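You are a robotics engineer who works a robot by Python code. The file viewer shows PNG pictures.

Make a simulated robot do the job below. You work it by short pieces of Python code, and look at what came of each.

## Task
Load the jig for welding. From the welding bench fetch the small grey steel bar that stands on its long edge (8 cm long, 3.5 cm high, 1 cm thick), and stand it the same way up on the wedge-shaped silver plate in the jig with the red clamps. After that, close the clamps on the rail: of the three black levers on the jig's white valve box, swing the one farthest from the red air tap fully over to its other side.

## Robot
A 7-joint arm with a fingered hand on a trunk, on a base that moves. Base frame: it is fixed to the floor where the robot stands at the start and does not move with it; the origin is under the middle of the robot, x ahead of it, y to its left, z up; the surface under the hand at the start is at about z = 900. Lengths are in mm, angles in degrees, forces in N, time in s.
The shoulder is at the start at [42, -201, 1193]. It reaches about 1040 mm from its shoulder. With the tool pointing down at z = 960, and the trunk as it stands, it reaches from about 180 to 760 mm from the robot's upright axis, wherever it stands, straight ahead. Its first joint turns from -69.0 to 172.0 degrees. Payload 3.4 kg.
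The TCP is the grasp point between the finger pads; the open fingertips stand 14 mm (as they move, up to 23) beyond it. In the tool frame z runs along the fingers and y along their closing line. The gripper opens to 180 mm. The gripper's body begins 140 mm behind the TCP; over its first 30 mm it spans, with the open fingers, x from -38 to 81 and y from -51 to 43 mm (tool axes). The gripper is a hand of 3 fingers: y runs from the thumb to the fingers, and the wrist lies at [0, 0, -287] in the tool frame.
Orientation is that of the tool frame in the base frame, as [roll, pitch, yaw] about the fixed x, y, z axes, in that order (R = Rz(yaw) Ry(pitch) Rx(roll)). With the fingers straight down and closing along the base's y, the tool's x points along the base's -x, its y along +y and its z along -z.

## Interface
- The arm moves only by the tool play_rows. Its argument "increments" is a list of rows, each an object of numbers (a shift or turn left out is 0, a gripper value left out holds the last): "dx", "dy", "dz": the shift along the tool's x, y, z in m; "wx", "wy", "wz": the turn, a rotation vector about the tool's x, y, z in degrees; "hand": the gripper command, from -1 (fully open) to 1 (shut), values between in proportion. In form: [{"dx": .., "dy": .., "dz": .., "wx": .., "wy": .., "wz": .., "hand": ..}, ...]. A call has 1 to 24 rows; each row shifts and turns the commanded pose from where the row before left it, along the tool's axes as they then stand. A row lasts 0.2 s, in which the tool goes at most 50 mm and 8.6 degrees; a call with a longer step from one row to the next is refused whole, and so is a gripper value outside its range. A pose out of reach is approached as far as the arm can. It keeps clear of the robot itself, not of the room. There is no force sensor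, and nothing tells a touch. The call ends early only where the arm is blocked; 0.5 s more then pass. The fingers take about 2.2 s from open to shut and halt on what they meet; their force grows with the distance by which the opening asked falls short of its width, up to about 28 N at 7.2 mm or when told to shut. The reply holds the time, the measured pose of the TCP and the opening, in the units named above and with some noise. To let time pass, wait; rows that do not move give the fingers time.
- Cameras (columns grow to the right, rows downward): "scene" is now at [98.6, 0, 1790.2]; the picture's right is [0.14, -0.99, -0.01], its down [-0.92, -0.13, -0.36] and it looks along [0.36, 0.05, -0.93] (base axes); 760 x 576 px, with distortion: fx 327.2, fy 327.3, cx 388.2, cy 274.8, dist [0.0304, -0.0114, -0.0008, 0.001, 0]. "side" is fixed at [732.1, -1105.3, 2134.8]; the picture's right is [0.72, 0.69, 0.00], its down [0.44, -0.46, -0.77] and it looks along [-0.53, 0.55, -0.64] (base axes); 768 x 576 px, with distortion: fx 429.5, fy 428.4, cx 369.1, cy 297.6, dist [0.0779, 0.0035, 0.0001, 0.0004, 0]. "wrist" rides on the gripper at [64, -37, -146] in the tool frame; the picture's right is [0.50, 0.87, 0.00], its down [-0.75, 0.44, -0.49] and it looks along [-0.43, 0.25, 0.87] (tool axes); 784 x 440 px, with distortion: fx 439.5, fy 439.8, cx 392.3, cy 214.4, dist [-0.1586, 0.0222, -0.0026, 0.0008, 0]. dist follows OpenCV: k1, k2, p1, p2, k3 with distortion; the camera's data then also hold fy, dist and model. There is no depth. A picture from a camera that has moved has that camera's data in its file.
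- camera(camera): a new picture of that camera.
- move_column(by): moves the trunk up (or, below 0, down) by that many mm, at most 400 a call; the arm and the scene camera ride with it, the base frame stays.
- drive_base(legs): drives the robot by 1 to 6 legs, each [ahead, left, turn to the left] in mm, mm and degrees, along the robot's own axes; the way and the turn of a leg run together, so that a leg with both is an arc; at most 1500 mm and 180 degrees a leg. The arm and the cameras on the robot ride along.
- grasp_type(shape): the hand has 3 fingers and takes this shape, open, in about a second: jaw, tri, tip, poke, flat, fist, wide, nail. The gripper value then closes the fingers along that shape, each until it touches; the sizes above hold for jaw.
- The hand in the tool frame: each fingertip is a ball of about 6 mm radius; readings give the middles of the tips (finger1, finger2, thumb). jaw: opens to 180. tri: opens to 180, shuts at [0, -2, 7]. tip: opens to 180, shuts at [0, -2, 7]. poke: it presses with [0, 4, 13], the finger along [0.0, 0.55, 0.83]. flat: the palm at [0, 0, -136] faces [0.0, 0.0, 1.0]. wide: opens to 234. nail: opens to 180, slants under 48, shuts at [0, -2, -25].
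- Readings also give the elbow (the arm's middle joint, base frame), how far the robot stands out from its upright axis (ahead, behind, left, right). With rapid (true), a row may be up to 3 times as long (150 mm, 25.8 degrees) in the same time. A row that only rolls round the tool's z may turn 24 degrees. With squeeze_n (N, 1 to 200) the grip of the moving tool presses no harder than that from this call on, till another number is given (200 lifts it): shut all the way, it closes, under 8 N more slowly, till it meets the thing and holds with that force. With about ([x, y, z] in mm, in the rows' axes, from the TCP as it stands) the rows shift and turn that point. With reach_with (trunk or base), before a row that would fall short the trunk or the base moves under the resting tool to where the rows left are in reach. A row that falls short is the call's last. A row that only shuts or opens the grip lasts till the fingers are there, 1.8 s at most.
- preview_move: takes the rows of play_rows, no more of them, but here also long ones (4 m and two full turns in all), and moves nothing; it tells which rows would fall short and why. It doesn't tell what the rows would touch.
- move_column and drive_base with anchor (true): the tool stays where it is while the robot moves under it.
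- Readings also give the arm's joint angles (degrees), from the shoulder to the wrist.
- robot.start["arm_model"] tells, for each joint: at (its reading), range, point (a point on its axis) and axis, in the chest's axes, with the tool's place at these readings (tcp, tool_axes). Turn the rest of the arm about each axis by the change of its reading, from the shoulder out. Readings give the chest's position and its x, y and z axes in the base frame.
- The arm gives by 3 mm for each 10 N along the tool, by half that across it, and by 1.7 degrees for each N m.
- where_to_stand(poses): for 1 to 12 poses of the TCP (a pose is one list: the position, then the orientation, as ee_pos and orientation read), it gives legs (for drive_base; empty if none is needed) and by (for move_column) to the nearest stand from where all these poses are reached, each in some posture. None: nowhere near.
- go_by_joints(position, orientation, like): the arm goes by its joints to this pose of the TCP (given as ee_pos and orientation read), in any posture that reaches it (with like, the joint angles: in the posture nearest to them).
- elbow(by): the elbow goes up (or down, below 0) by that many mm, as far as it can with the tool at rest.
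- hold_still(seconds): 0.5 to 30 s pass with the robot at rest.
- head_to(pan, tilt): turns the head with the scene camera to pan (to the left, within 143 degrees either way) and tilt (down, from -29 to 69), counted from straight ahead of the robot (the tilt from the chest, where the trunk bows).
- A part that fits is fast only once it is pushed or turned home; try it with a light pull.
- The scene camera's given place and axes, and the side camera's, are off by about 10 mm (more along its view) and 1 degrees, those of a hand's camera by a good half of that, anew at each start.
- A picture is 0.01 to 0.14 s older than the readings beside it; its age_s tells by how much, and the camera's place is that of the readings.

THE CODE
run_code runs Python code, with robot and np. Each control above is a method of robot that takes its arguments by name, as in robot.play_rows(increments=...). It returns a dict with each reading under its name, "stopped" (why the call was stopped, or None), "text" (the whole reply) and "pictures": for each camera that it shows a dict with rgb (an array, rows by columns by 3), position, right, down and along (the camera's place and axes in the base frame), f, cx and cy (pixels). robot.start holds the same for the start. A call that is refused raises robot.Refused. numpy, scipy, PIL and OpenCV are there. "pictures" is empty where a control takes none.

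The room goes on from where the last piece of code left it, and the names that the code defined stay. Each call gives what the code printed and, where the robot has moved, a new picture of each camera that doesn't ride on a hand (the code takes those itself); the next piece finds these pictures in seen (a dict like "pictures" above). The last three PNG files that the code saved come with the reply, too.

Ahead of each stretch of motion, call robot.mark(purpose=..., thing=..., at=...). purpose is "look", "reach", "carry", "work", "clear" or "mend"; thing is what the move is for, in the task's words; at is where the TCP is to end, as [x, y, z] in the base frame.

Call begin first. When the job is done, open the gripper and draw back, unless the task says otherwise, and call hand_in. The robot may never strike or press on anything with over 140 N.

Request:
begin()

```text
The code runs in /workdir/runs/start0.
clock: 0.0
ee_pos: [414.7, -268.0, 1135.7]
orientation: [179.9, 0.0, 179.9]
finger_gap: 179.6
shape: jaw
fingertips: [[83.2, 48.6, 6.6], [-82.5, 47.6, 6.8], [0.0, -95.9, 7.0]]
joint angles: [-5.9, 134.6, 20.1, 109.6, -46.9, 80.8, 118.4]
elbow: [117.5, -467.6, 1461.9]
trunk travel left (down, up): [-300.0, 242.0]
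robot x, y, heading: [-2.1, -0.1, 0.0]
stands out: [507.0, 260.0, 242.0, 560.0]
chest position: [25.4, -5.5, 1192.9]
chest axes: [[0.9972, 0.0004, -0.0742], [0.0, 1.0, 0.0048], [0.0742, -0.0047, 0.9972]]
head pan, tilt: [8.0, 68.8]
at 0 s; pictures: scene, side
```

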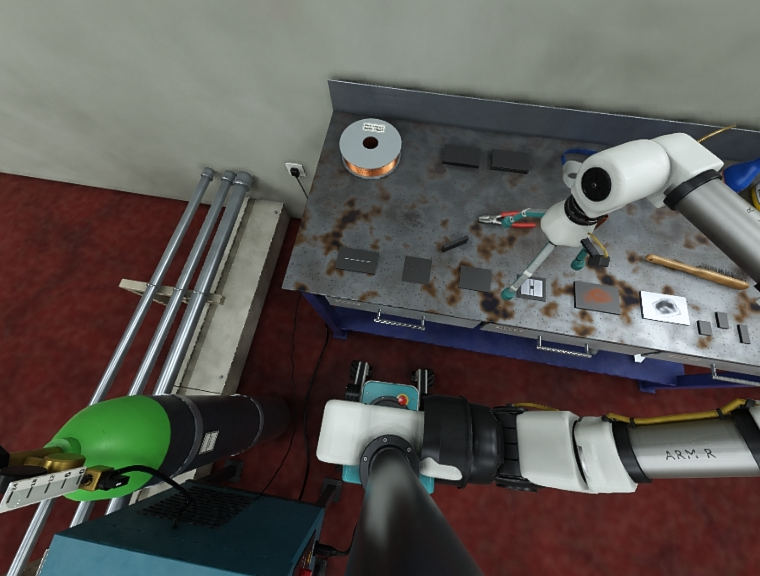

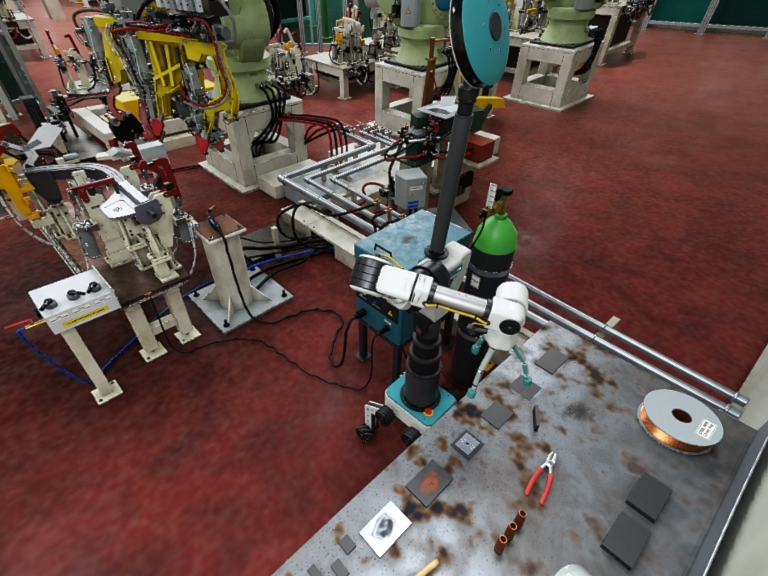

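```python
import numpy as np, cv2, json
from PIL import Image
st=robot.start
print(st.keys())
for k,v in st.items():
    if k not in('pictures',): print(k, v)
for k,p in st['pictures'].items():
    print(k,{a:b for a,b in p.items() if a!='rgb'})
def crop(p,x0,y0,x1,y1,s,name):
    im=Image.fromarray(p['rgb'] if isinstance(p,dict) else p).crop((x0,y0,x1,y1)).resize((int((x1-x0)*s),int((y1-y0)*s)),Image.BICUBIC); im.save(name)
crop(st['pictures']['scene'],380,180,560,320,6,'a.png')
crop(st['pictures']['side'],0,100,260,410,4,'b.png')
crop(st['pictures']['side'],460,340,620,520,6,'c.png')
```

```text
dict_keys(['stopped', 'text', 'clock', 'ee_pos', 'orientation', 'finger_gap', 'shape', 'fingertips', 'joint angles', 'elbow', 'trunk travel left (down, up)', 'robot x, y, heading', 'stands out', 'chest position', 'chest axes', 'head pan, tilt', 'pictures', 'arm_model'])
stopped None
text clock: 0.0
ee_pos: [414.7, -268.0, 1135.7]
orientation: [179.9, 0.0, 179.9]
finger_gap: 179.6
shape: jaw
fingertips: [[83.2, 48.6, 6.6], [-82.5, 47.6, 6.8], [0.0, -95.9, 7.0]]
joint angles: [-5.9, 134.6, 20.1, 109.6, -46.9, 80.8, 118.4]
elbow: [117.5, -467.6, 1461.9]
trunk travel left (down, up): [-300.0, 242.0]
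robot x, y, heading: [-2.1, -0.1, 0.0]
stands out: [507.0, 260.0, 242.0, 560.0]
chest position: [25.4, -5.5, 1192.9]
chest axes: [[0.9972, 0.0004, -0.0742], [0.0, 1.0, 0.0048], [0.0742, -0.0047, 0.9972]]
head pan, tilt: [8.0, 68.8]
clock 0.0
ee_pos [414.7, -268.0, 1135.7]
orientation [179.9, 0.0, 179.9]
finger_gap 179.6
shape jaw
fingertips [[83.2, 48.6, 6.6], [-82.5, 47.6, 6.8], [0.0, -95.9, 7.0]]
joint angles [-5.9, 134.6, 20.1, 109.6, -46.9, 80.8, 118.4]
elbow [117.5, -467.6, 1461.9]
trunk travel left (down, up) [-300.0, 242.0]
robot x, y, heading [-2.1, -0.1, 0.0]
stands out [507.0, 260.0, 242.0, 560.0]
chest position [25.4, -5.5, 1192.9]
chest axes [[0.9972, 0.0004, -0.0742], [0.0, 1.0, 0.0048], [0.0742, -0.0047, 0.9972]]
head pan, tilt [8.0, 68.8]
arm_model {'at': [-5.94, 134.65, 20.1, 109.63, -46.9, 80.78, 118.36], 'range': [[-66.0, 170.0], [-23.0, 147.0], [-147.0, 147.0], [2.0, 144.0], [-164.0, 164.0], [-115.0, 115.0], [-172.0, 172.0]], 'point': [[17.3, -120.4, 1.0], [17.2, -195.3, 1.4], [25.4, -277.0, 82.5], [75.3, -460.0, 276.4], [187.8, -425.9, 288.2], [369.0, -255.0, 261.7], [373.1, -255.4, 206.9]], 'axis': [[-0.0004, -1.0, 0.0047], [-0.9949, 0.0008, 0.1013], [0.0709, -0.7082, 0.7025], [-0.2741, 0.6633, 0.6963], [0.8796, 0.4657, -0.0975], [-0.4713, 0.8809, -0.0434], [0.0761, -0.0084, -0.9971]], 'slides': [False, False, False, False, False, False, False], 'tcp': [390.8, -257.4, -24.6], 'tool_axes': [[-0.9971, 0.002, -0.0762], [0.0026, 1.0, -0.0082], [0.0761, -0.0084, -0.9971]]}
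scene {'position': array([  98.6,    0. , 1790.2]), 'right': array([ 0.1394, -0.9902, -0.005 ]), 'down': array([-0.9237, -0.1282, -0.3609]), 'along': array([ 0.3568,  0.0549, -0.9326]), 'f': 327.2, 'cx': 388.2, 'cy': 274.8, 'fy': 327.3, 'dist': array([ 0.0304, -0.0114, -0.0008,  0.001 ,  0.    ]), 'model': 'radial', 'age_s': 0.105}
wrist {'position': array([ 351.1, -305.3, 1282.9]), 'right': array([-0.4986,  0.8668,  0.0024]), 'down': array([0.7549, 0.4329, 0.4926]), 'along': array([ 0.426 ,  0.2474, -0.8703]), 'f': 439.5, 'cx': 392.3, 'cy': 214.4, 'fy': 439.8, 'dist': array([-0.1586,  0.0222, -0.0026,  0.0008,  0.    ]), 'model': 'radial', 'age_s': 0.1}
side {'position': array([  732.1, -1105.3,  2134.8]), 'right': array([0.7198, 0.6941, 0.    ]), 'down': array([ 0.4444, -0.4608, -0.7682]), 'along': array([-0.5333,  0.553 , -0.6402]), 'f': 429.5, 'cx': 369.1, 'cy': 297.6, 'fy': 428.4, 'dist': array([0.0779, 0.0035, 0.0001, 0.0004, 0.    ]), 'model': 'radial', 'age_s': 0.087}
at 0 s; pictures: a.png, b.png, c.png
```

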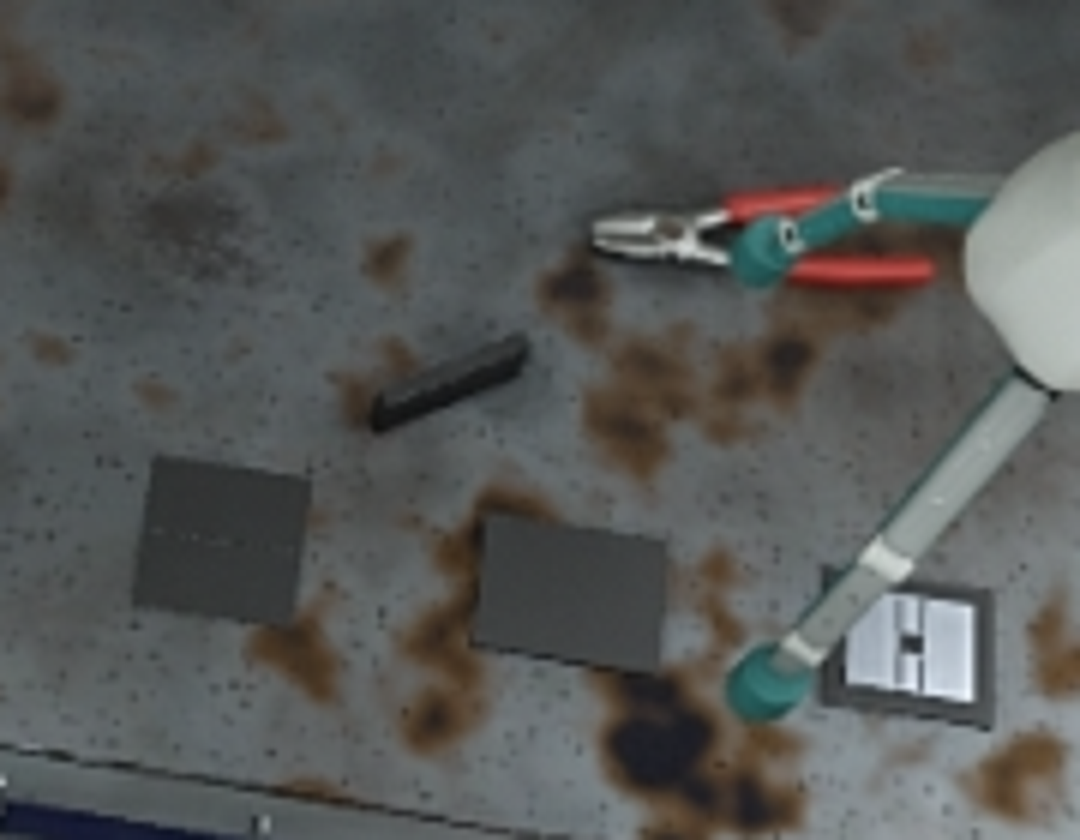

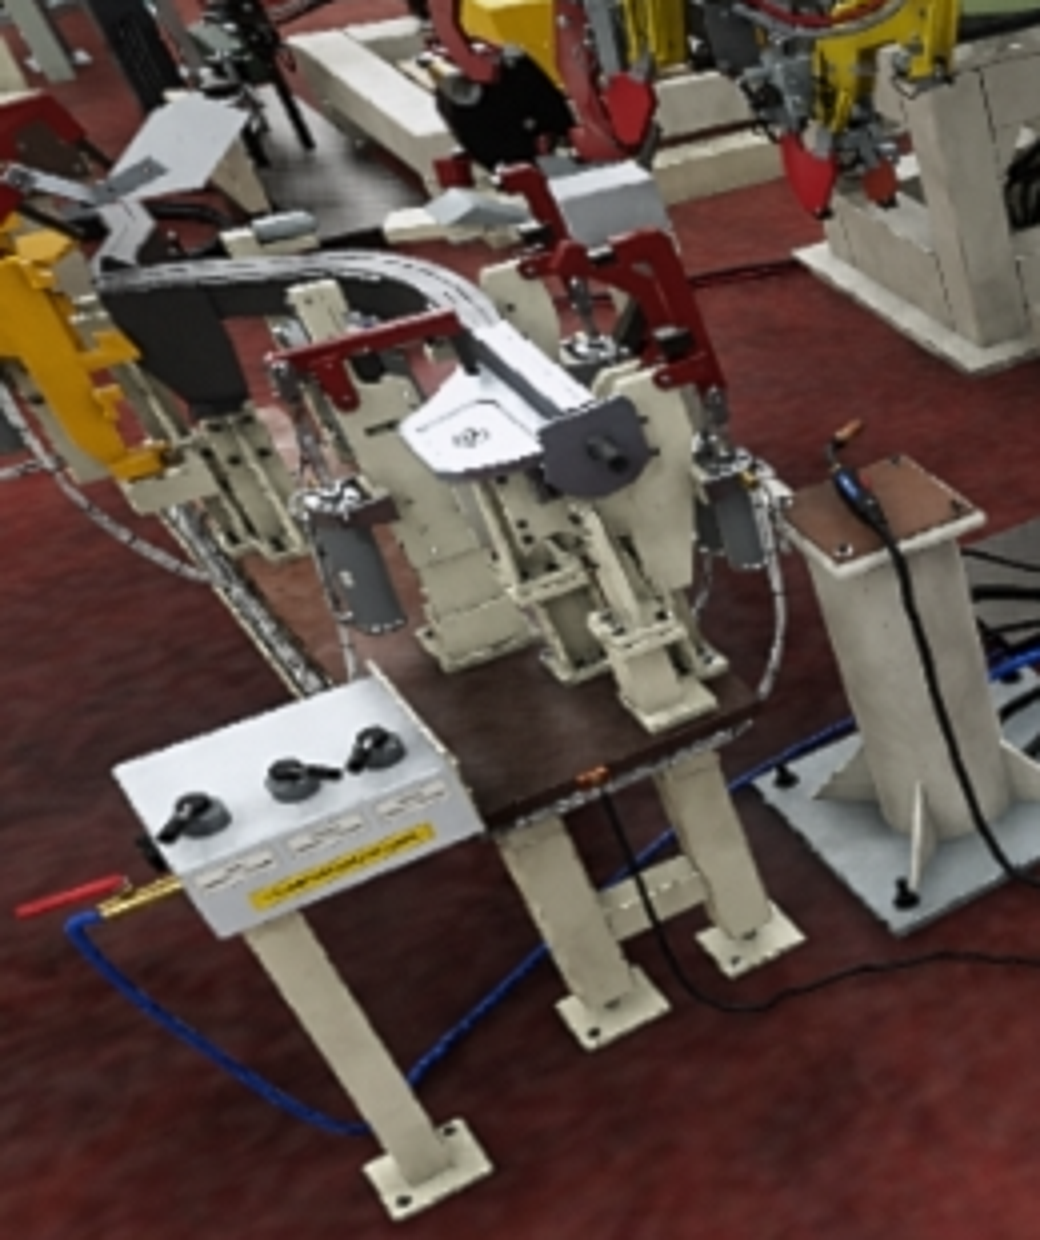

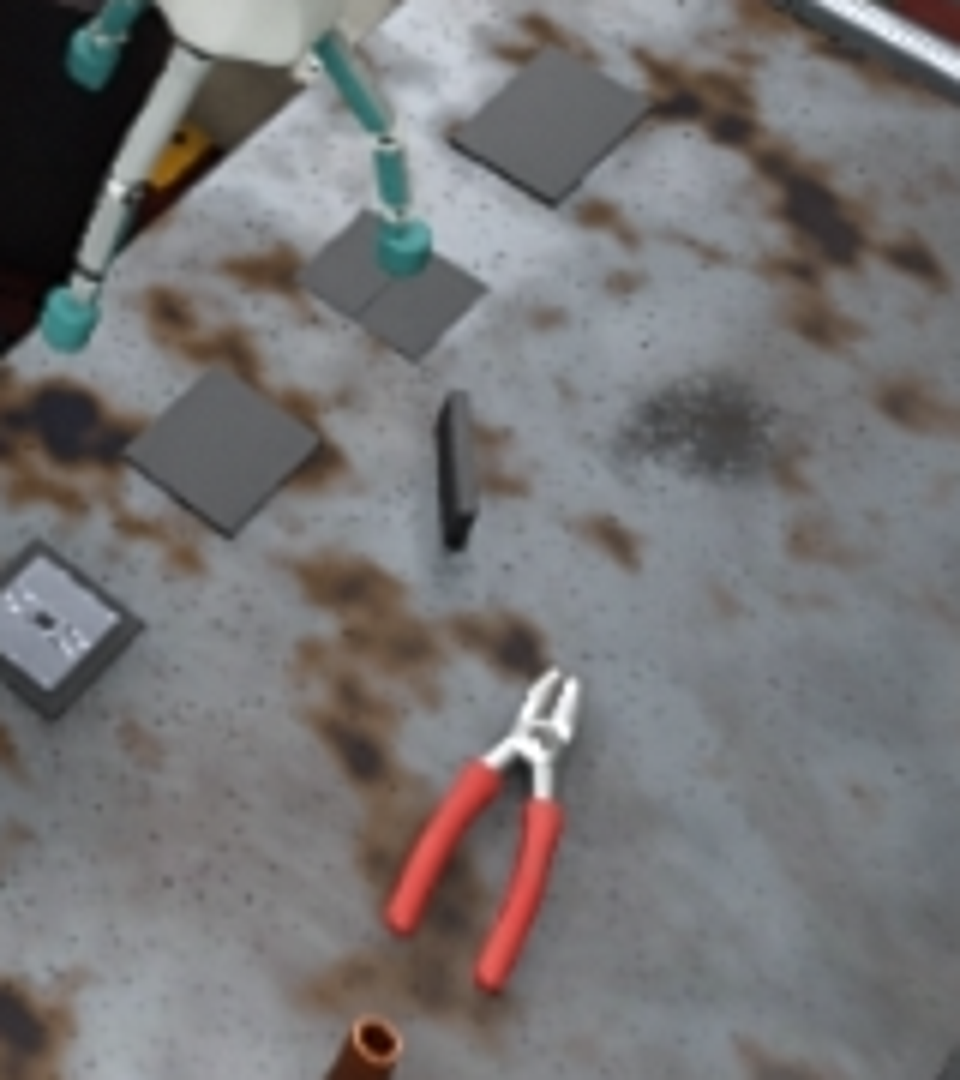

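```python
from scipy.spatial.transform import Rotation as Rot
def K(p): return np.array([[p['f'],0,p['cx']],[0,p.get('fy',p['f']),p['cy']],[0,0,1.]])
def ray(p,u,v):
    n=cv2.undistortPointsIter(np.array([[[u,v]]],float),K(p),np.array(p['dist'],float),None,None,(3,100,1e-9))[0,0]
    d=n[0]*np.array(p['right'])+n[1]*np.array(p['down'])+np.array(p['along'])
    return np.array(p['position'],float),d/np.linalg.norm(d)
def onz(p,u,v,z):
    o,d=ray(p,u,v); return o+d*(z-o[2])/d[2]
def proj(p,X):
    X=np.atleast_2d(np.array(X,float))-np.array(p['position'])
    c=np.stack([X@np.array(p['right']),X@np.array(p['down']),X@np.array(p['along'])],1)
    return cv2.projectPoints(c,np.zeros(3),np.zeros(3),K(p),np.array(p['dist'],float))[0][:,0]
def tri(*obs):
    A=np.zeros((3,3));b=np.zeros(3);rs=[]
    for p,u,v in obs:
        o,d=ray(p,u,v);M=np.eye(3)-np.outer(d,d);A+=M;b+=M@o;rs.append((o,M))
    X=np.linalg.solve(A,b)
    return X,[round(float(np.linalg.norm(M@(X-o))),1) for o,M in rs]
np.set_printoptions(precision=1,suppress=True)
S0=st['pictures']['scene'];D0=st['pictures']['side']
r=robot.camera(camera='wrist');W0=r['pictures']['wrist']
Image.fromarray(W0['rgb']).resize((1568,880),Image.BICUBIC).save('a.png')
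print(tri((S0,380+374/6-.5,180+402/6-.5),(D0,460+460/6-.5,340+392/6-.5)))
print(tri((S0,380+526/6-.5,180+341/6-.5),(D0,460+467/6-.5,340+514/6-.5)))
print('plier',tri((S0,380+930/6-.5,180+270/6-.5),(D0,460+400/6-.5,340+930/6-.5)))
print('plate',tri((S0,380+668/6-.5,180+542/6-.5),(D0,460+230/6-.5,340+537/6-.5)))
for n,(u,v) in dict(f1=(400/4,100+1200/4),f2=(593/4,100+1030/4),f3=(738/4,100+960/4),ped=(905/4,100+930/4),wl=(358,365),wh=(364,437)).items(): print(n,onz(D0,u,v,0))
for z in (800,900,1000,1100):
  print(z,[onz(D0,u,v,z) for u,v in [(470/4,100+437/4),(375/4,100+745/4),(200/4,100+812/4)]])
```

```text
(array([522.9, -92.2, 947.9]), [4.8, 4.8])
(array([ 562.8, -161.6,  949.9]), [6.0, 6.0])
plier (array([ 643.1, -365.2,  919.5]), [9.4, 9.4])
plate (array([ 479. , -239.9,  921.9]), [7.6, 7.6])
f1 [-1531.3 -1039.3     0. ]
f2 [-1659.4  -703.4     0. ]
f3 [-1641.   -466.6     0. ]
ped [-1501.6  -233.1     0. ]
wl [-620.6  193.1    0. ]
wh [-225.5 -153.2    0. ]
800 [array([-2103.1,  -419. ,   800. ]), array([-1403.8,  -819.5,   800. ]), array([-1409.9,  -999.4,   800. ])]
900 [array([-1890.7,  -470.4,   900. ]), array([-1243.8,  -840.9,   900. ]), array([-1249.4, -1007.4,   900. ])]
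1000 [array([-1678.3,  -521.8,  1000. ]), array([-1083.8,  -862.3,  1000. ]), array([-1089. , -1015.3,  1000. ])]
1100 [array([-1465.9,  -573.2,  1100. ]), array([-923.7, -883.7, 1100. ]), array([ -928.5, -1023.2,  1100. ])]
at 0 s; pictures: a.png
```

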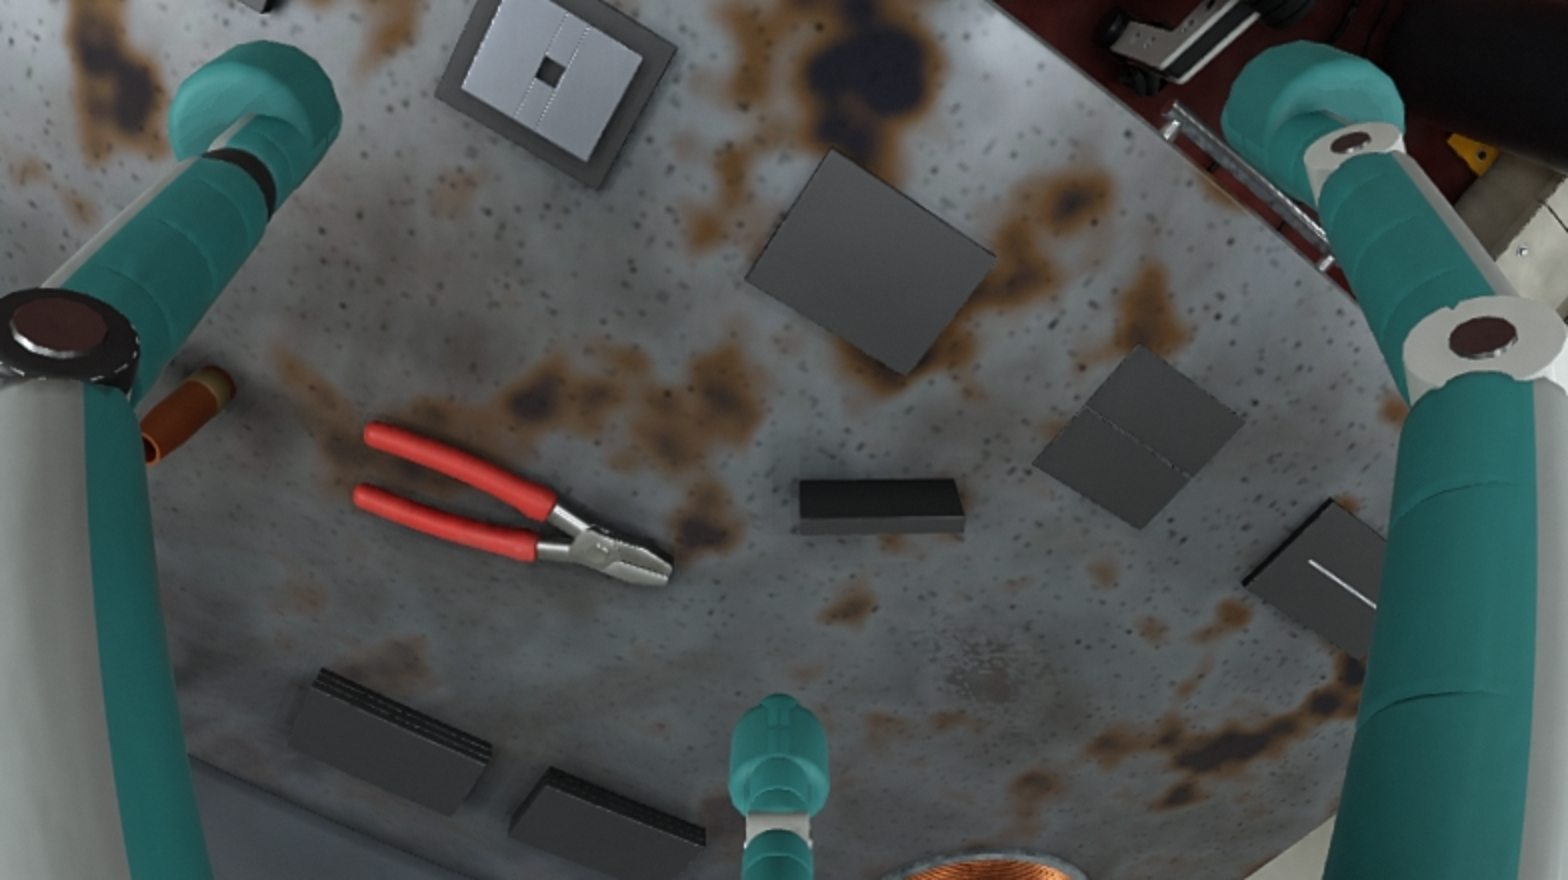

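```python
crop(W0,380,220,500,285,10,'a.png')
crop(W0,60,0,200,120,7,'b.png')
w=lambda u,v:(W0,u/2-.25,v/2-.25)
s=lambda u,v:(S0,380+u/6-.5,180+v/6-.5)
d=lambda u,v:(D0,460+u/6-.5,340+v/6-.5)
print(tri(w(833,148),s(472,645),d(217,368)),tri(w(833,148),s(660,672),d(122,455)))
print(tri(w(746,278),s(668,542),d(230,537)),tri(w(746,278),s(668,542)))
print(tri(w(905,375),s(485,515),d(322,443)),tri(w(905,375),s(485,515)))
print(tri(w(997,258),s(472,645),d(217,368)))
for z in (890,900,910,920):
  print(z,[onz(*w(u,v),z) for u,v in [(799,480),(955,479)]],[onz(*w(u,v),z+35) for u,v in [(799,517),(963,516),(799,533),(964,532)]])
for t in st['fingertips']:
    R=Rot.from_euler('xyz',st['orientation'],degrees=True).as_matrix()
    print(proj(W0,np.array(st['ee_pos'])+R@np.array(t))*2)
```

```text
(array([ 414.6, -189.1,  926.2]), [62.5, 42.1, 24.7]) (array([ 409.9, -242.5,  923.2]), [9.9, 12.9, 4.6])
(array([ 477.3, -245. ,  919.9]), [10.5, 12.5, 4.5]) (array([ 492.1, -247.1,  886.8]), [9.0, 9.0])
(array([ 481.9, -157.3,  916.9]), [10.0, 10.5, 5.2]) (array([ 493.7, -155.7,  891.8]), [7.2, 7.2])
(array([ 414.4, -154.7,  918.4]), [9.9, 10.3, 4.3])
890 [array([ 566.6, -171.8,  890. ]), array([524.7, -99.6, 890. ])] [array([ 566.2, -172.6,  925. ]), array([ 525.3, -101.5,  925. ]), array([ 574.7, -167.6,  925. ]), array([533.1, -95.2, 925. ])]
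900 [array([ 561.1, -175.2,  900. ]), array([ 520.3, -104.8,  900. ])] [array([ 560.2, -176.3,  935. ]), array([ 520.4, -107.2,  935. ]), array([ 568.5, -171.5,  935. ]), array([ 528. , -101.1,  935. ])]
910 [array([ 555.6, -178.6,  910. ]), array([ 515.9, -110.1,  910. ])] [array([ 554.2, -180. ,  945. ]), array([ 515.5, -112.9,  945. ]), array([ 562.2, -175.3,  945. ]), array([ 522.9, -106.9,  945. ])]
920 [array([ 550.1, -182. ,  920. ]), array([ 511.5, -115.3,  920. ])] [array([ 548.2, -183.7,  955. ]), array([ 510.7, -118.6,  955. ]), array([ 556. , -179.2,  955. ]), array([ 517.8, -112.8,  955. ])]
[[1255.   129.7]]
[[785.6 711.7]]
[[322.2 128.4]]
at 0 s; pictures: a.png, b.png
```

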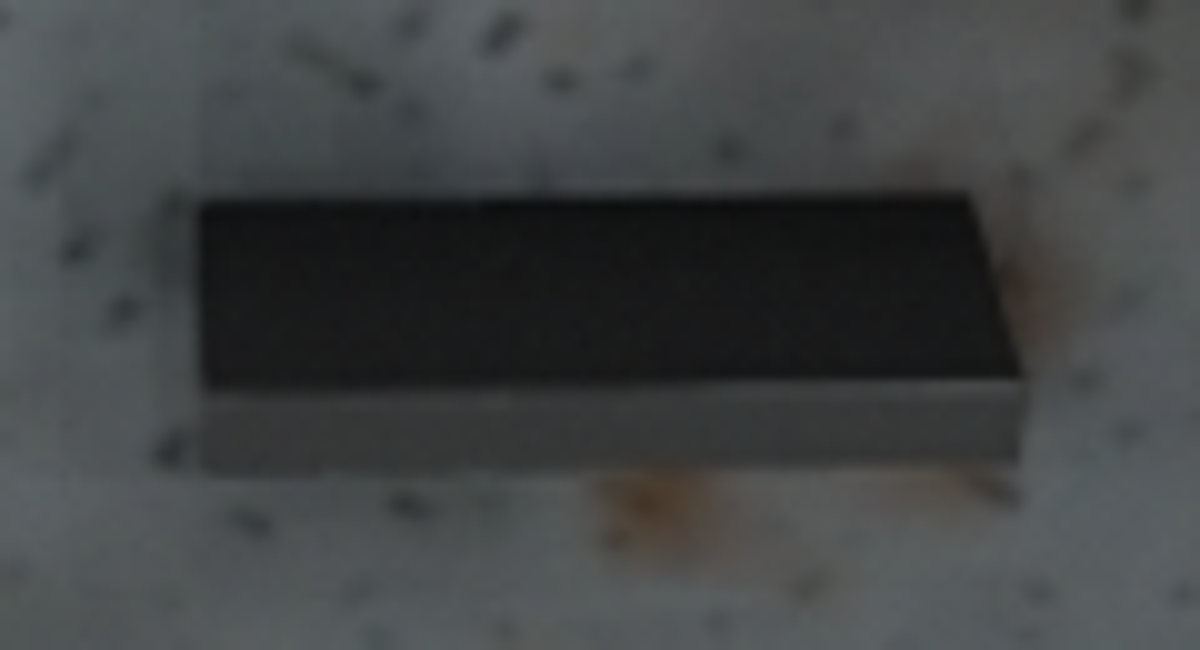

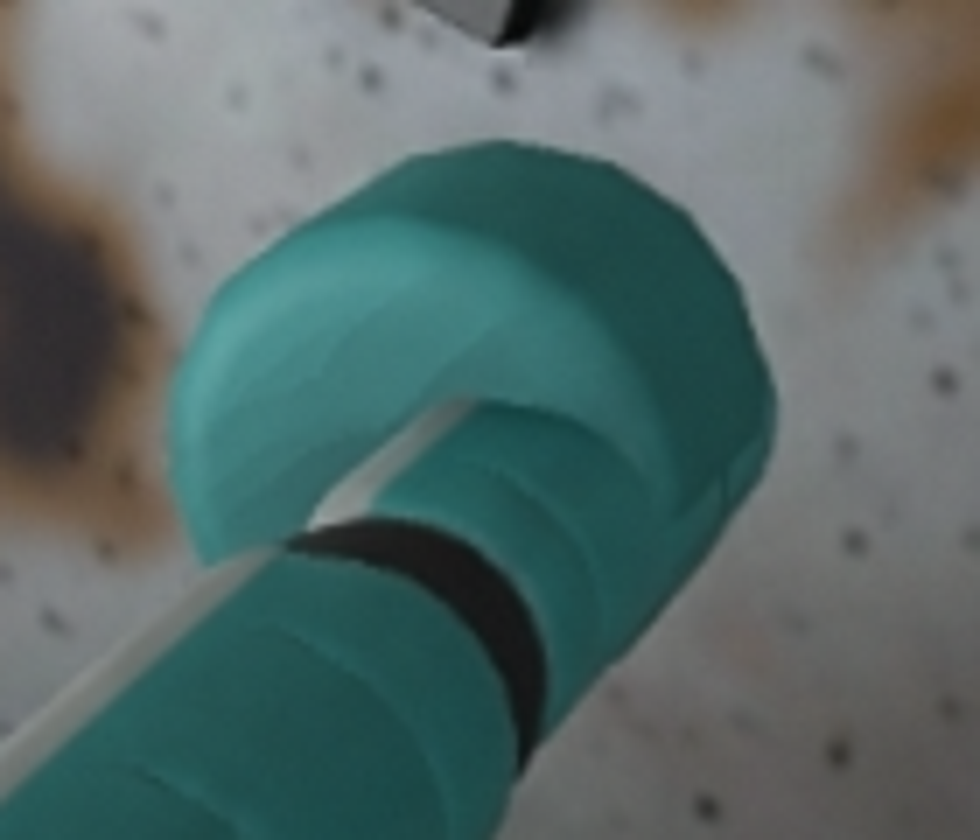

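```python
from scipy.spatial.transform import Slerp
cur=dict(st)
def pose(r): return np.array(r['ee_pos'],float),Rot.from_euler('xyz',r['orientation'],degrees=True)
def down(ydir):  # tool straight down, tool y along base direction ydir (deg)
    return Rot.from_euler('xyz',[180,0,ydir+90],degrees=True)
def mkrows(p,R,pts):
    rows=[]
    for P,Q,h in pts:
        dd=R.inv().apply(np.array(P)-p)/1000; wv=(R.inv()*Q).as_rotvec(degrees=True)
        row=dict(dx=float(dd[0]),dy=float(dd[1]),dz=float(dd[2]),wx=float(wv[0]),wy=float(wv[1]),wz=float(wv[2]))
        if h is not None: row['hand']=float(h)
        rows.append(row); p,R=np.array(P,float),Q
    return rows
def hv(g): return 1-2*g/180
def show(r,keys=('stopped','clock','ee_pos','orientation','finger_gap','fingertips','joint angles','elbow','robot x, y, heading','stands out','chest position','head pan, tilt','trunk travel left (down, up)')):
    for k in keys:
        if k in r: print(k,':',r[k])
p,R=pose(st)
for yd in (30,210):
    n=16
    ang=yd-90
    pts=[(p+(np.array([541,-141,1010])-p)*i/n,down(90+ang*i/n),None) for i in range(1,n+1)]+[([541,-141,970],down(yd),None),([541,-141,932],down(yd),None)]
    print(yd,robot.preview_move(increments=mkrows(p,R,pts))['text'])
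def ortho(p,z,x0,x1,y0,y1,res,name,step=200):
    xs=np.arange(x0,x1,res);ys=np.arange(y1,y0,-res)
    X,Y=np.meshgrid(xs,ys);P=np.stack([X.ravel(),Y.ravel(),np.full(X.size,z)],1)
    uv=proj(p,P).astype(np.float32)
    c=(P-p['position'])@p['along']; n=np.linalg.norm(P-p['position'],axis=1)
    uv[c/n<0.5]=-10
    im=cv2.remap(np.ascontiguousarray(p['rgb']),uv[:,0].reshape(X.shape),uv[:,1].reshape(X.shape),cv2.INTER_CUBIC)
    if step:
      for x in np.arange(np.ceil(x0/step)*step,x1,step):
        u=int((x-x0)/res);cv2.line(im,(u,0),(u,im.shape[0]),(0,200,200),1);cv2.putText(im,str(int(x)),(u+2,12),0,.4,(255,255,0),1)
      for y in np.arange(np.ceil(y0/step)*step,y1,step):
        v=int((y1-y)/res);cv2.line(im,(0,v),(im.shape[1],v),(0,200,200),1);cv2.putText(im,str(int(y)),(2,v-2),0,.4,(255,255,0),1)
    if name: Image.fromarray(im).save(name)
    return im
ortho(D0,0,-2200,600,-1600,700,2.5,'a.png');ortho(S0,0,-1000,1000,-1200,1000,2.5,'b.png');
```

```text
30 would fall short: row 13, 14, 15, 16, 17 (row 13: joint 2, 7 at its end (1 is at the shoulder); short by 5.0 mm and 1.0 degrees; another posture of the arm reaches the last pose; with reach_with the robot looks for a place from which the rows are in reach)
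fingertips at the last pose, as now bent (base frame): [[540.0, -45.0, 925.0], [623.0, -188.0, 926.0], [457.0, -188.0, 926.0]]
210 every row is in reach
fingertips at the last pose, as now bent (base frame): [[540.0, -237.0, 926.0], [457.0, -93.0, 926.0], [623.0, -93.0, 926.0]]
at 0 s; pictures: scene, side, a.png, b.png
```

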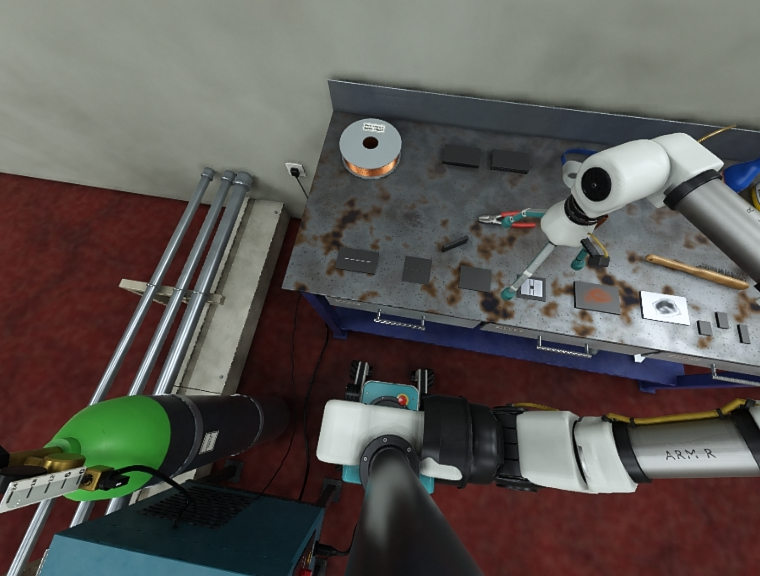

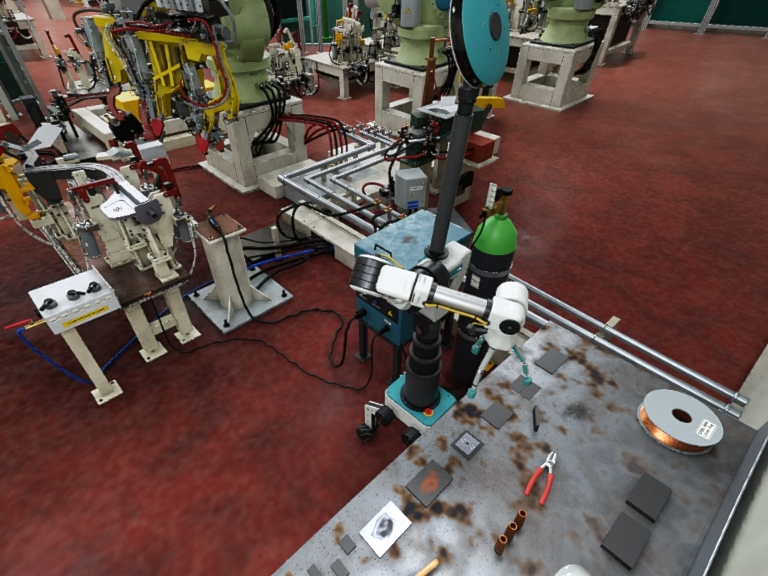

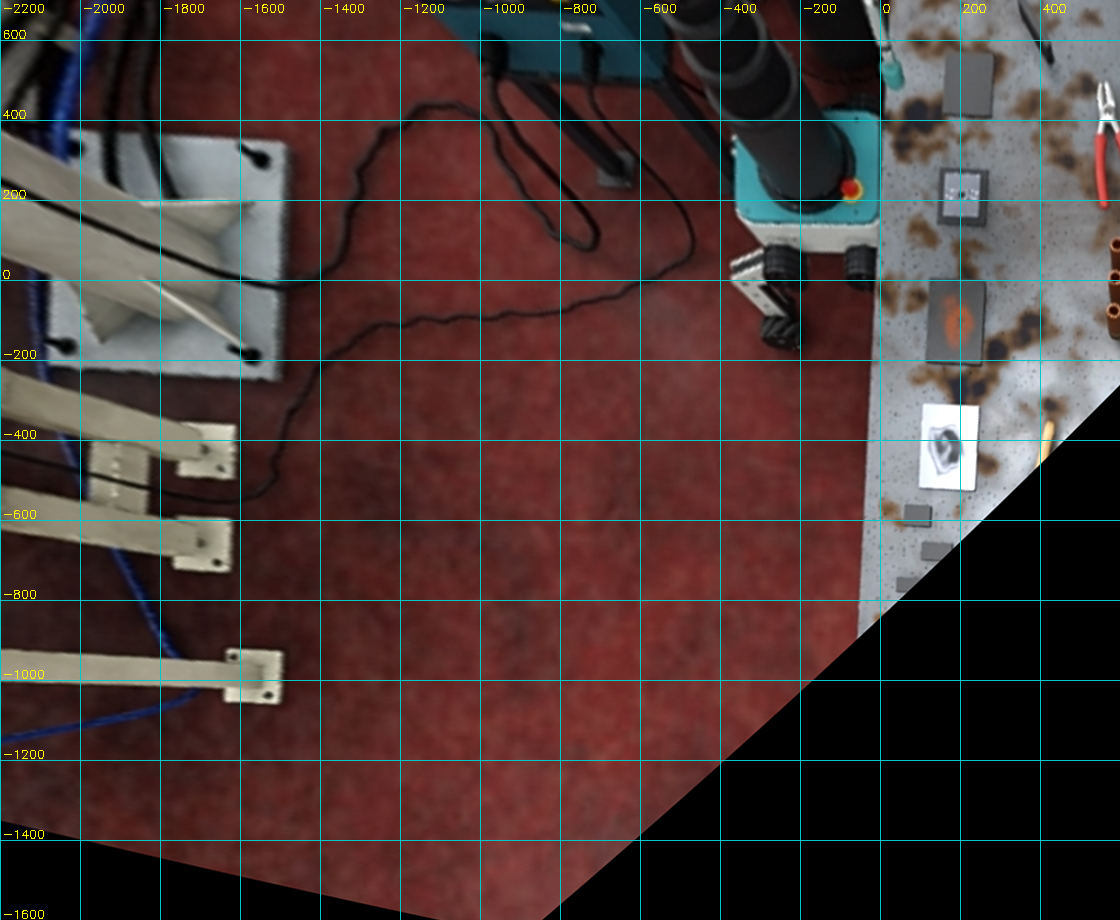

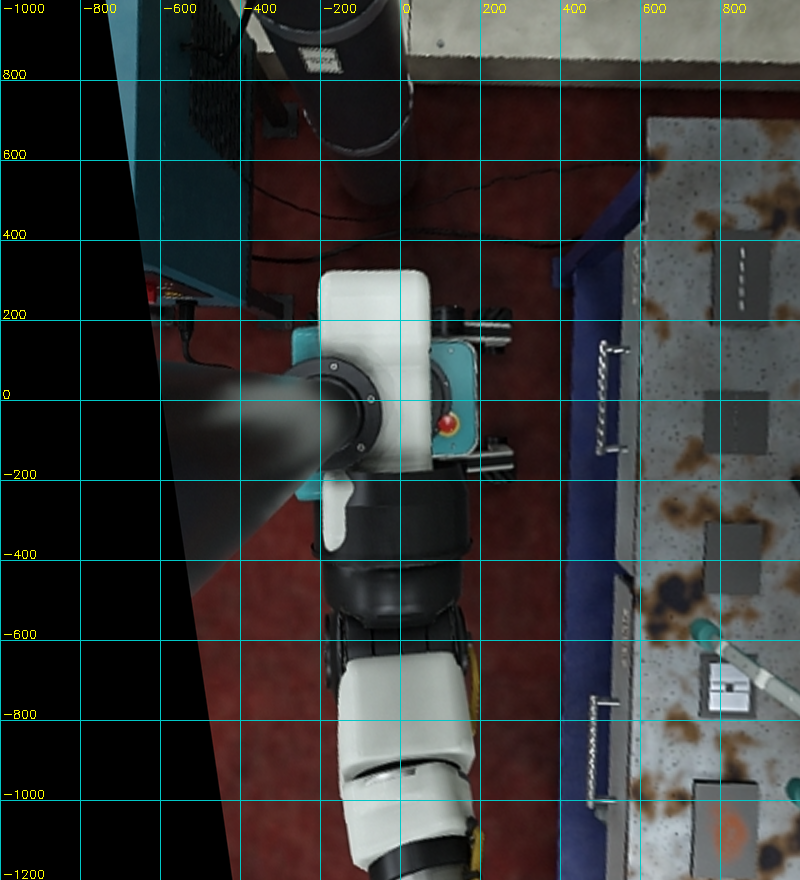

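```python
def prof(n,ramp=2):
    v=np.array([min(1,(i+1)/(ramp+1),(n-i)/(ramp+1)) for i in range(n)],float)
    return np.cumsum(v)/v.sum()
def line(p0,R0,p1,R1,h0=None,h1=None,n=None,vmax=45,wmax=8.2,ramp=2):
    p0=np.array(p0,float);p1=np.array(p1,float)
    rv=(R0.inv()*R1).as_rotvec()
    L=np.linalg.norm(p1-p0);A=np.degrees(np.linalg.norm(rv))
    if n is None:
        n=1
        while True:
            s_=np.diff(np.r_[0,prof(n,ramp)]).max()
            if s_*L<=vmax and s_*A<=wmax: break
            n+=1
    return [(p0+(p1-p0)*t,R0*Rot.from_rotvec(rv*t),None if h1 is None else h0+(h1-h0)*t) for t in prof(n,ramp)]
def play(pts,**kw):
    global cur
    p,R=pose(cur)
    r=robot.play_rows(increments=mkrows(p,R,pts),**kw); cur=r; return r
def wrist(name=None,s=2):
    global cur
    r=robot.camera(camera='wrist');W=r['pictures']['wrist']
    if name: Image.fromarray(W['rgb']).resize((int(784*s),int(440*s)),Image.BICUBIC).save(name)
    return W
p,R=pose(cur)
tgt=np.array([541,-141,995.])+4.5*np.array([np.cos(np.radians(210)),np.sin(np.radians(210)),0])
robot.mark(purpose='reach',thing='small grey steel bar',at=tgt.tolist())
pts=line(p,R,tgt,down(210),-1,hv(72));print(len(pts))
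r=play(pts);show(r)
W1=wrist('a.png')
```

```text
17
stopped : None
clock : 4.0
ee_pos : [536.5, -144.1, 996.1]
orientation : [-179.9, -0.2, -59.7]
finger_gap : 70.9
fingertips : [[36.3, 20.9, 7.5], [-36.3, 20.6, 7.4], [-0.2, -42.1, 7.5]]
joint angles : [-47.3, 144.7, 47.8, 95.7, -60.2, 72.1, 13.8]
elbow : [309.0, -402.7, 1379.8]
robot x, y, heading : [-2.1, -0.1, 0.0]
stands out : [637.0, 260.0, 242.0, 496.0]
chest position : [25.4, -5.1, 1192.4]
head pan, tilt : [8.0, 68.8]
trunk travel left (down, up) : [-300.0, 242.0]
at 4 s; pictures: scene, side, a.png
```

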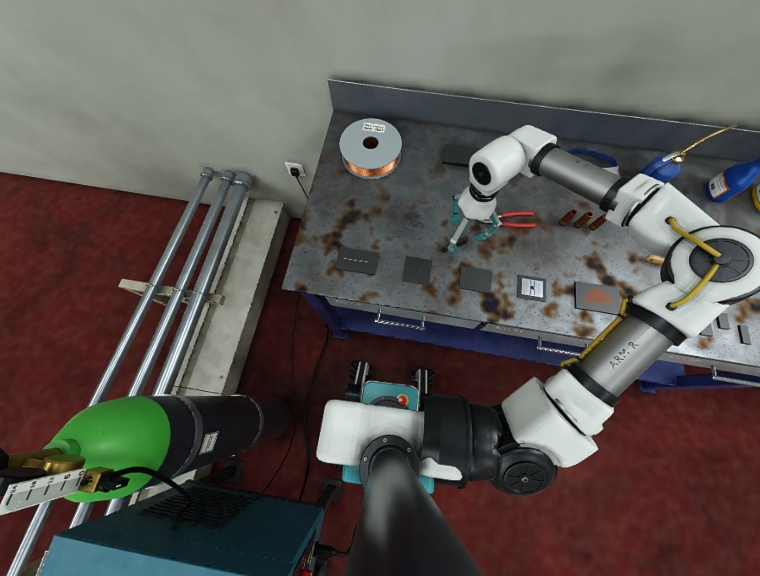

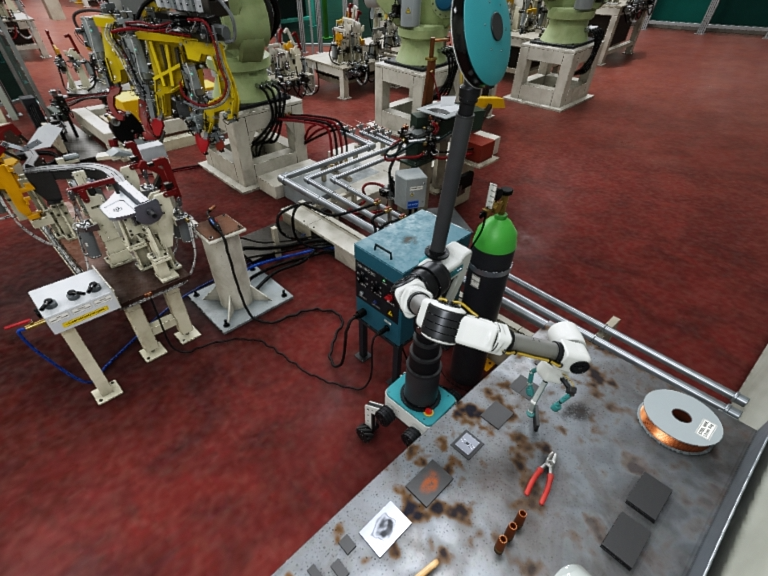

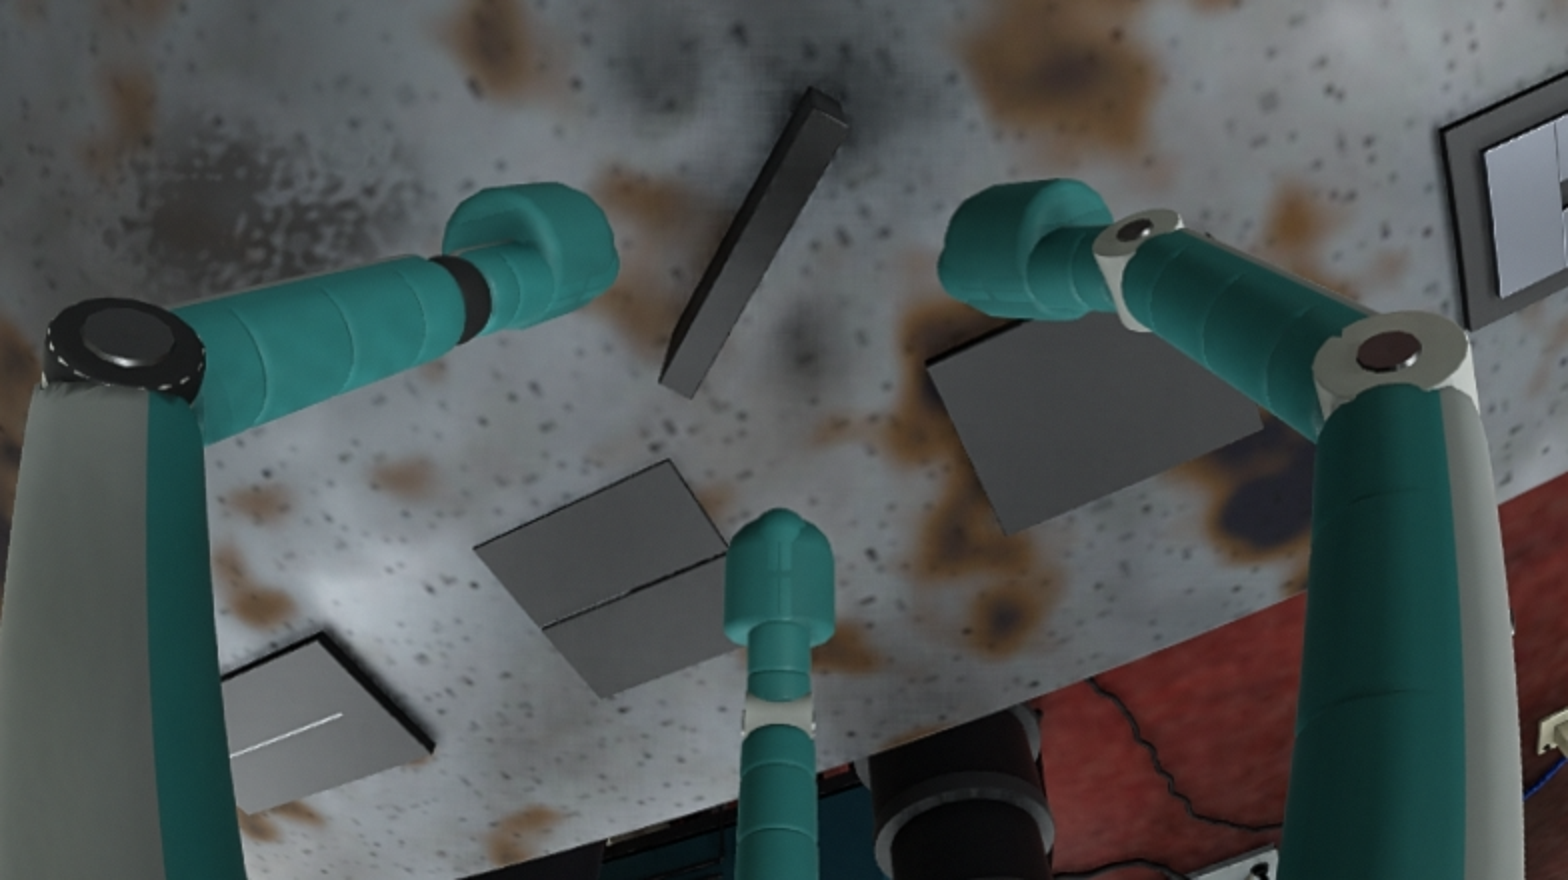

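```python
P1=dict(cur)
w0=lambda u,v:(W0,u/2-.25,v/2-.25)
w1=lambda u,v:(W1,u/2-.25,v/2-.25)
prs=[((905,375),(926,368)),((997,258),(1007,535)),((833,148),(1264,428)),((1033,463),(669,460)),((1141,529),(474,548)),((1246,422),(604,697)),((799,517),(850,126)),((799,533),(814,108)),((963,516),(692,399)),((964,532),(659,382))]
for a,b in prs: print(tri(w0(*a),w1(*b)))
p,R=pose(cur)
im=cv2.resize(W1['rgb'],None,fx=3,fy=3,interpolation=cv2.INTER_CUBIC)
for t in cur['fingertips']:
    X=p+R.apply(t);uv=proj(W1,X)[0];dist=(X-W1['position'])@W1['along']
    print(uv,dist);cv2.circle(im,tuple(((uv+.5)*3).astype(int)),int(3*6*439.5/dist),(255,0,0),1)
Image.fromarray(im[80:1020,600:1750]).save('a.png')
a=ortho(W0,903,350,750,-350,100,.6,None,0);b=ortho(W1,903,350,750,-350,100,.6,None,0)
Image.fromarray(np.hstack([a,b])).save('b.png')
```

```text
(array([ 481.2, -163.1,  906.2]), [0.3, 0.3])
(array([ 411.6, -160.1,  906.6]), [0.3, 0.3])
(array([ 407.4, -249.6,  907.5]), [0.8, 0.8])
(array([490.9, -77.1, 903.2]), [0.3, 0.3])
(array([494.6,   2.9, 902.9]), [0.5, 0.5])
(array([414.5,   5.1, 904.7]), [1.1, 1.1])
(array([ 559.9, -176.6,  935.6]), [0.1, 0.1])
(array([ 567.7, -171.7,  936.1]), [0.2, 0.2])
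(array([ 519.2, -108.3,  937.4]), [0.3, 0.3])
(array([ 527.2, -102.5,  936.6]), [0.4, 0.4])
[486.3 132.5] 159.53100899397583
[387.8 271.1] 190.38871271416195
[288.3 133.4] 159.56312643983472
at 4 s; pictures: a.png, b.png
```

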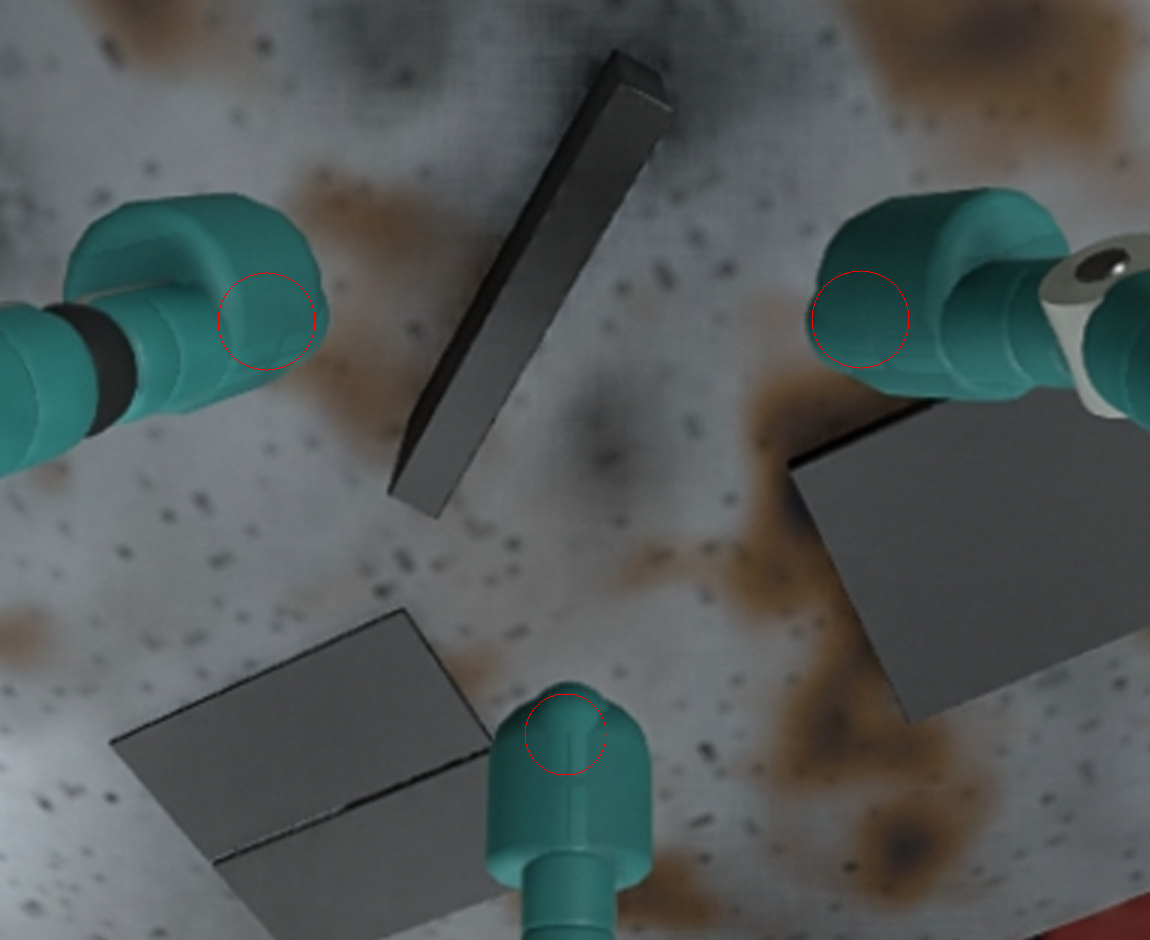

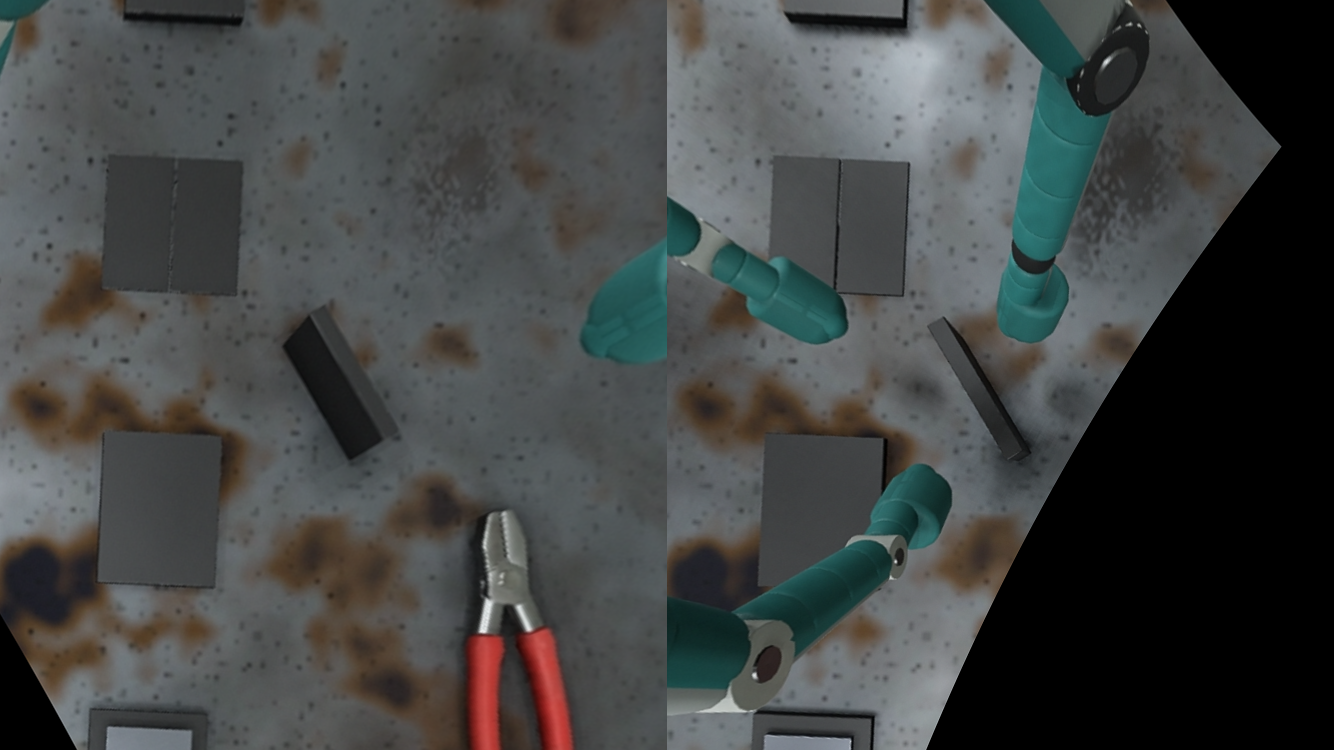

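```python
yd=210.5
G=np.array([543.2,-139.3,931.5])+3.8*np.array([np.cos(np.radians(yd)),np.sin(np.radians(yd)),0])
robot.mark(purpose='reach',thing='small grey steel bar',at=G.tolist())
p,R=pose(cur)
pts=line(p,R,G,down(yd),hv(72),hv(50),n=5)
r=play(pts);show(r,('stopped','ee_pos','orientation','finger_gap','fingertips'))
W2=wrist('a.png');P2=dict(cur)
p,R=pose(cur)
print(R.inv().apply(np.array([543.5,-139.8,936.4])-p))
if r['stopped'] is None and abs(R.inv().apply(G-p)[1])<1.5:
    r=robot.play_rows(increments=[dict(hand=1.0),dict(hand=1.0)],squeeze_n=20);cur=r
    show(r,('stopped','clock','ee_pos','orientation','finger_gap','fingertips'))
    W3=wrist('b.png');P3=dict(cur)
```

```text
stopped : None
ee_pos : [539.5, -142.3, 931.5]
orientation : [179.8, 0.1, -59.7]
finger_gap : 49.9
fingertips : [[26.3, 16.6, 6.9], [-27.3, 16.0, 6.8], [0.4, -31.7, 8.1]]
[-0.1 -4.7 -4.9]
stopped : None
clock : 8.3
ee_pos : [539.3, -142.3, 931.5]
orientation : [179.8, 0.1, -59.7]
finger_gap : 9.0
fingertips : [[9.2, 4.4, 7.1], [-6.1, 4.9, 7.5], [0.8, -15.4, 8.5]]
at 8 s; pictures: scene, side, a.png, b.png
```

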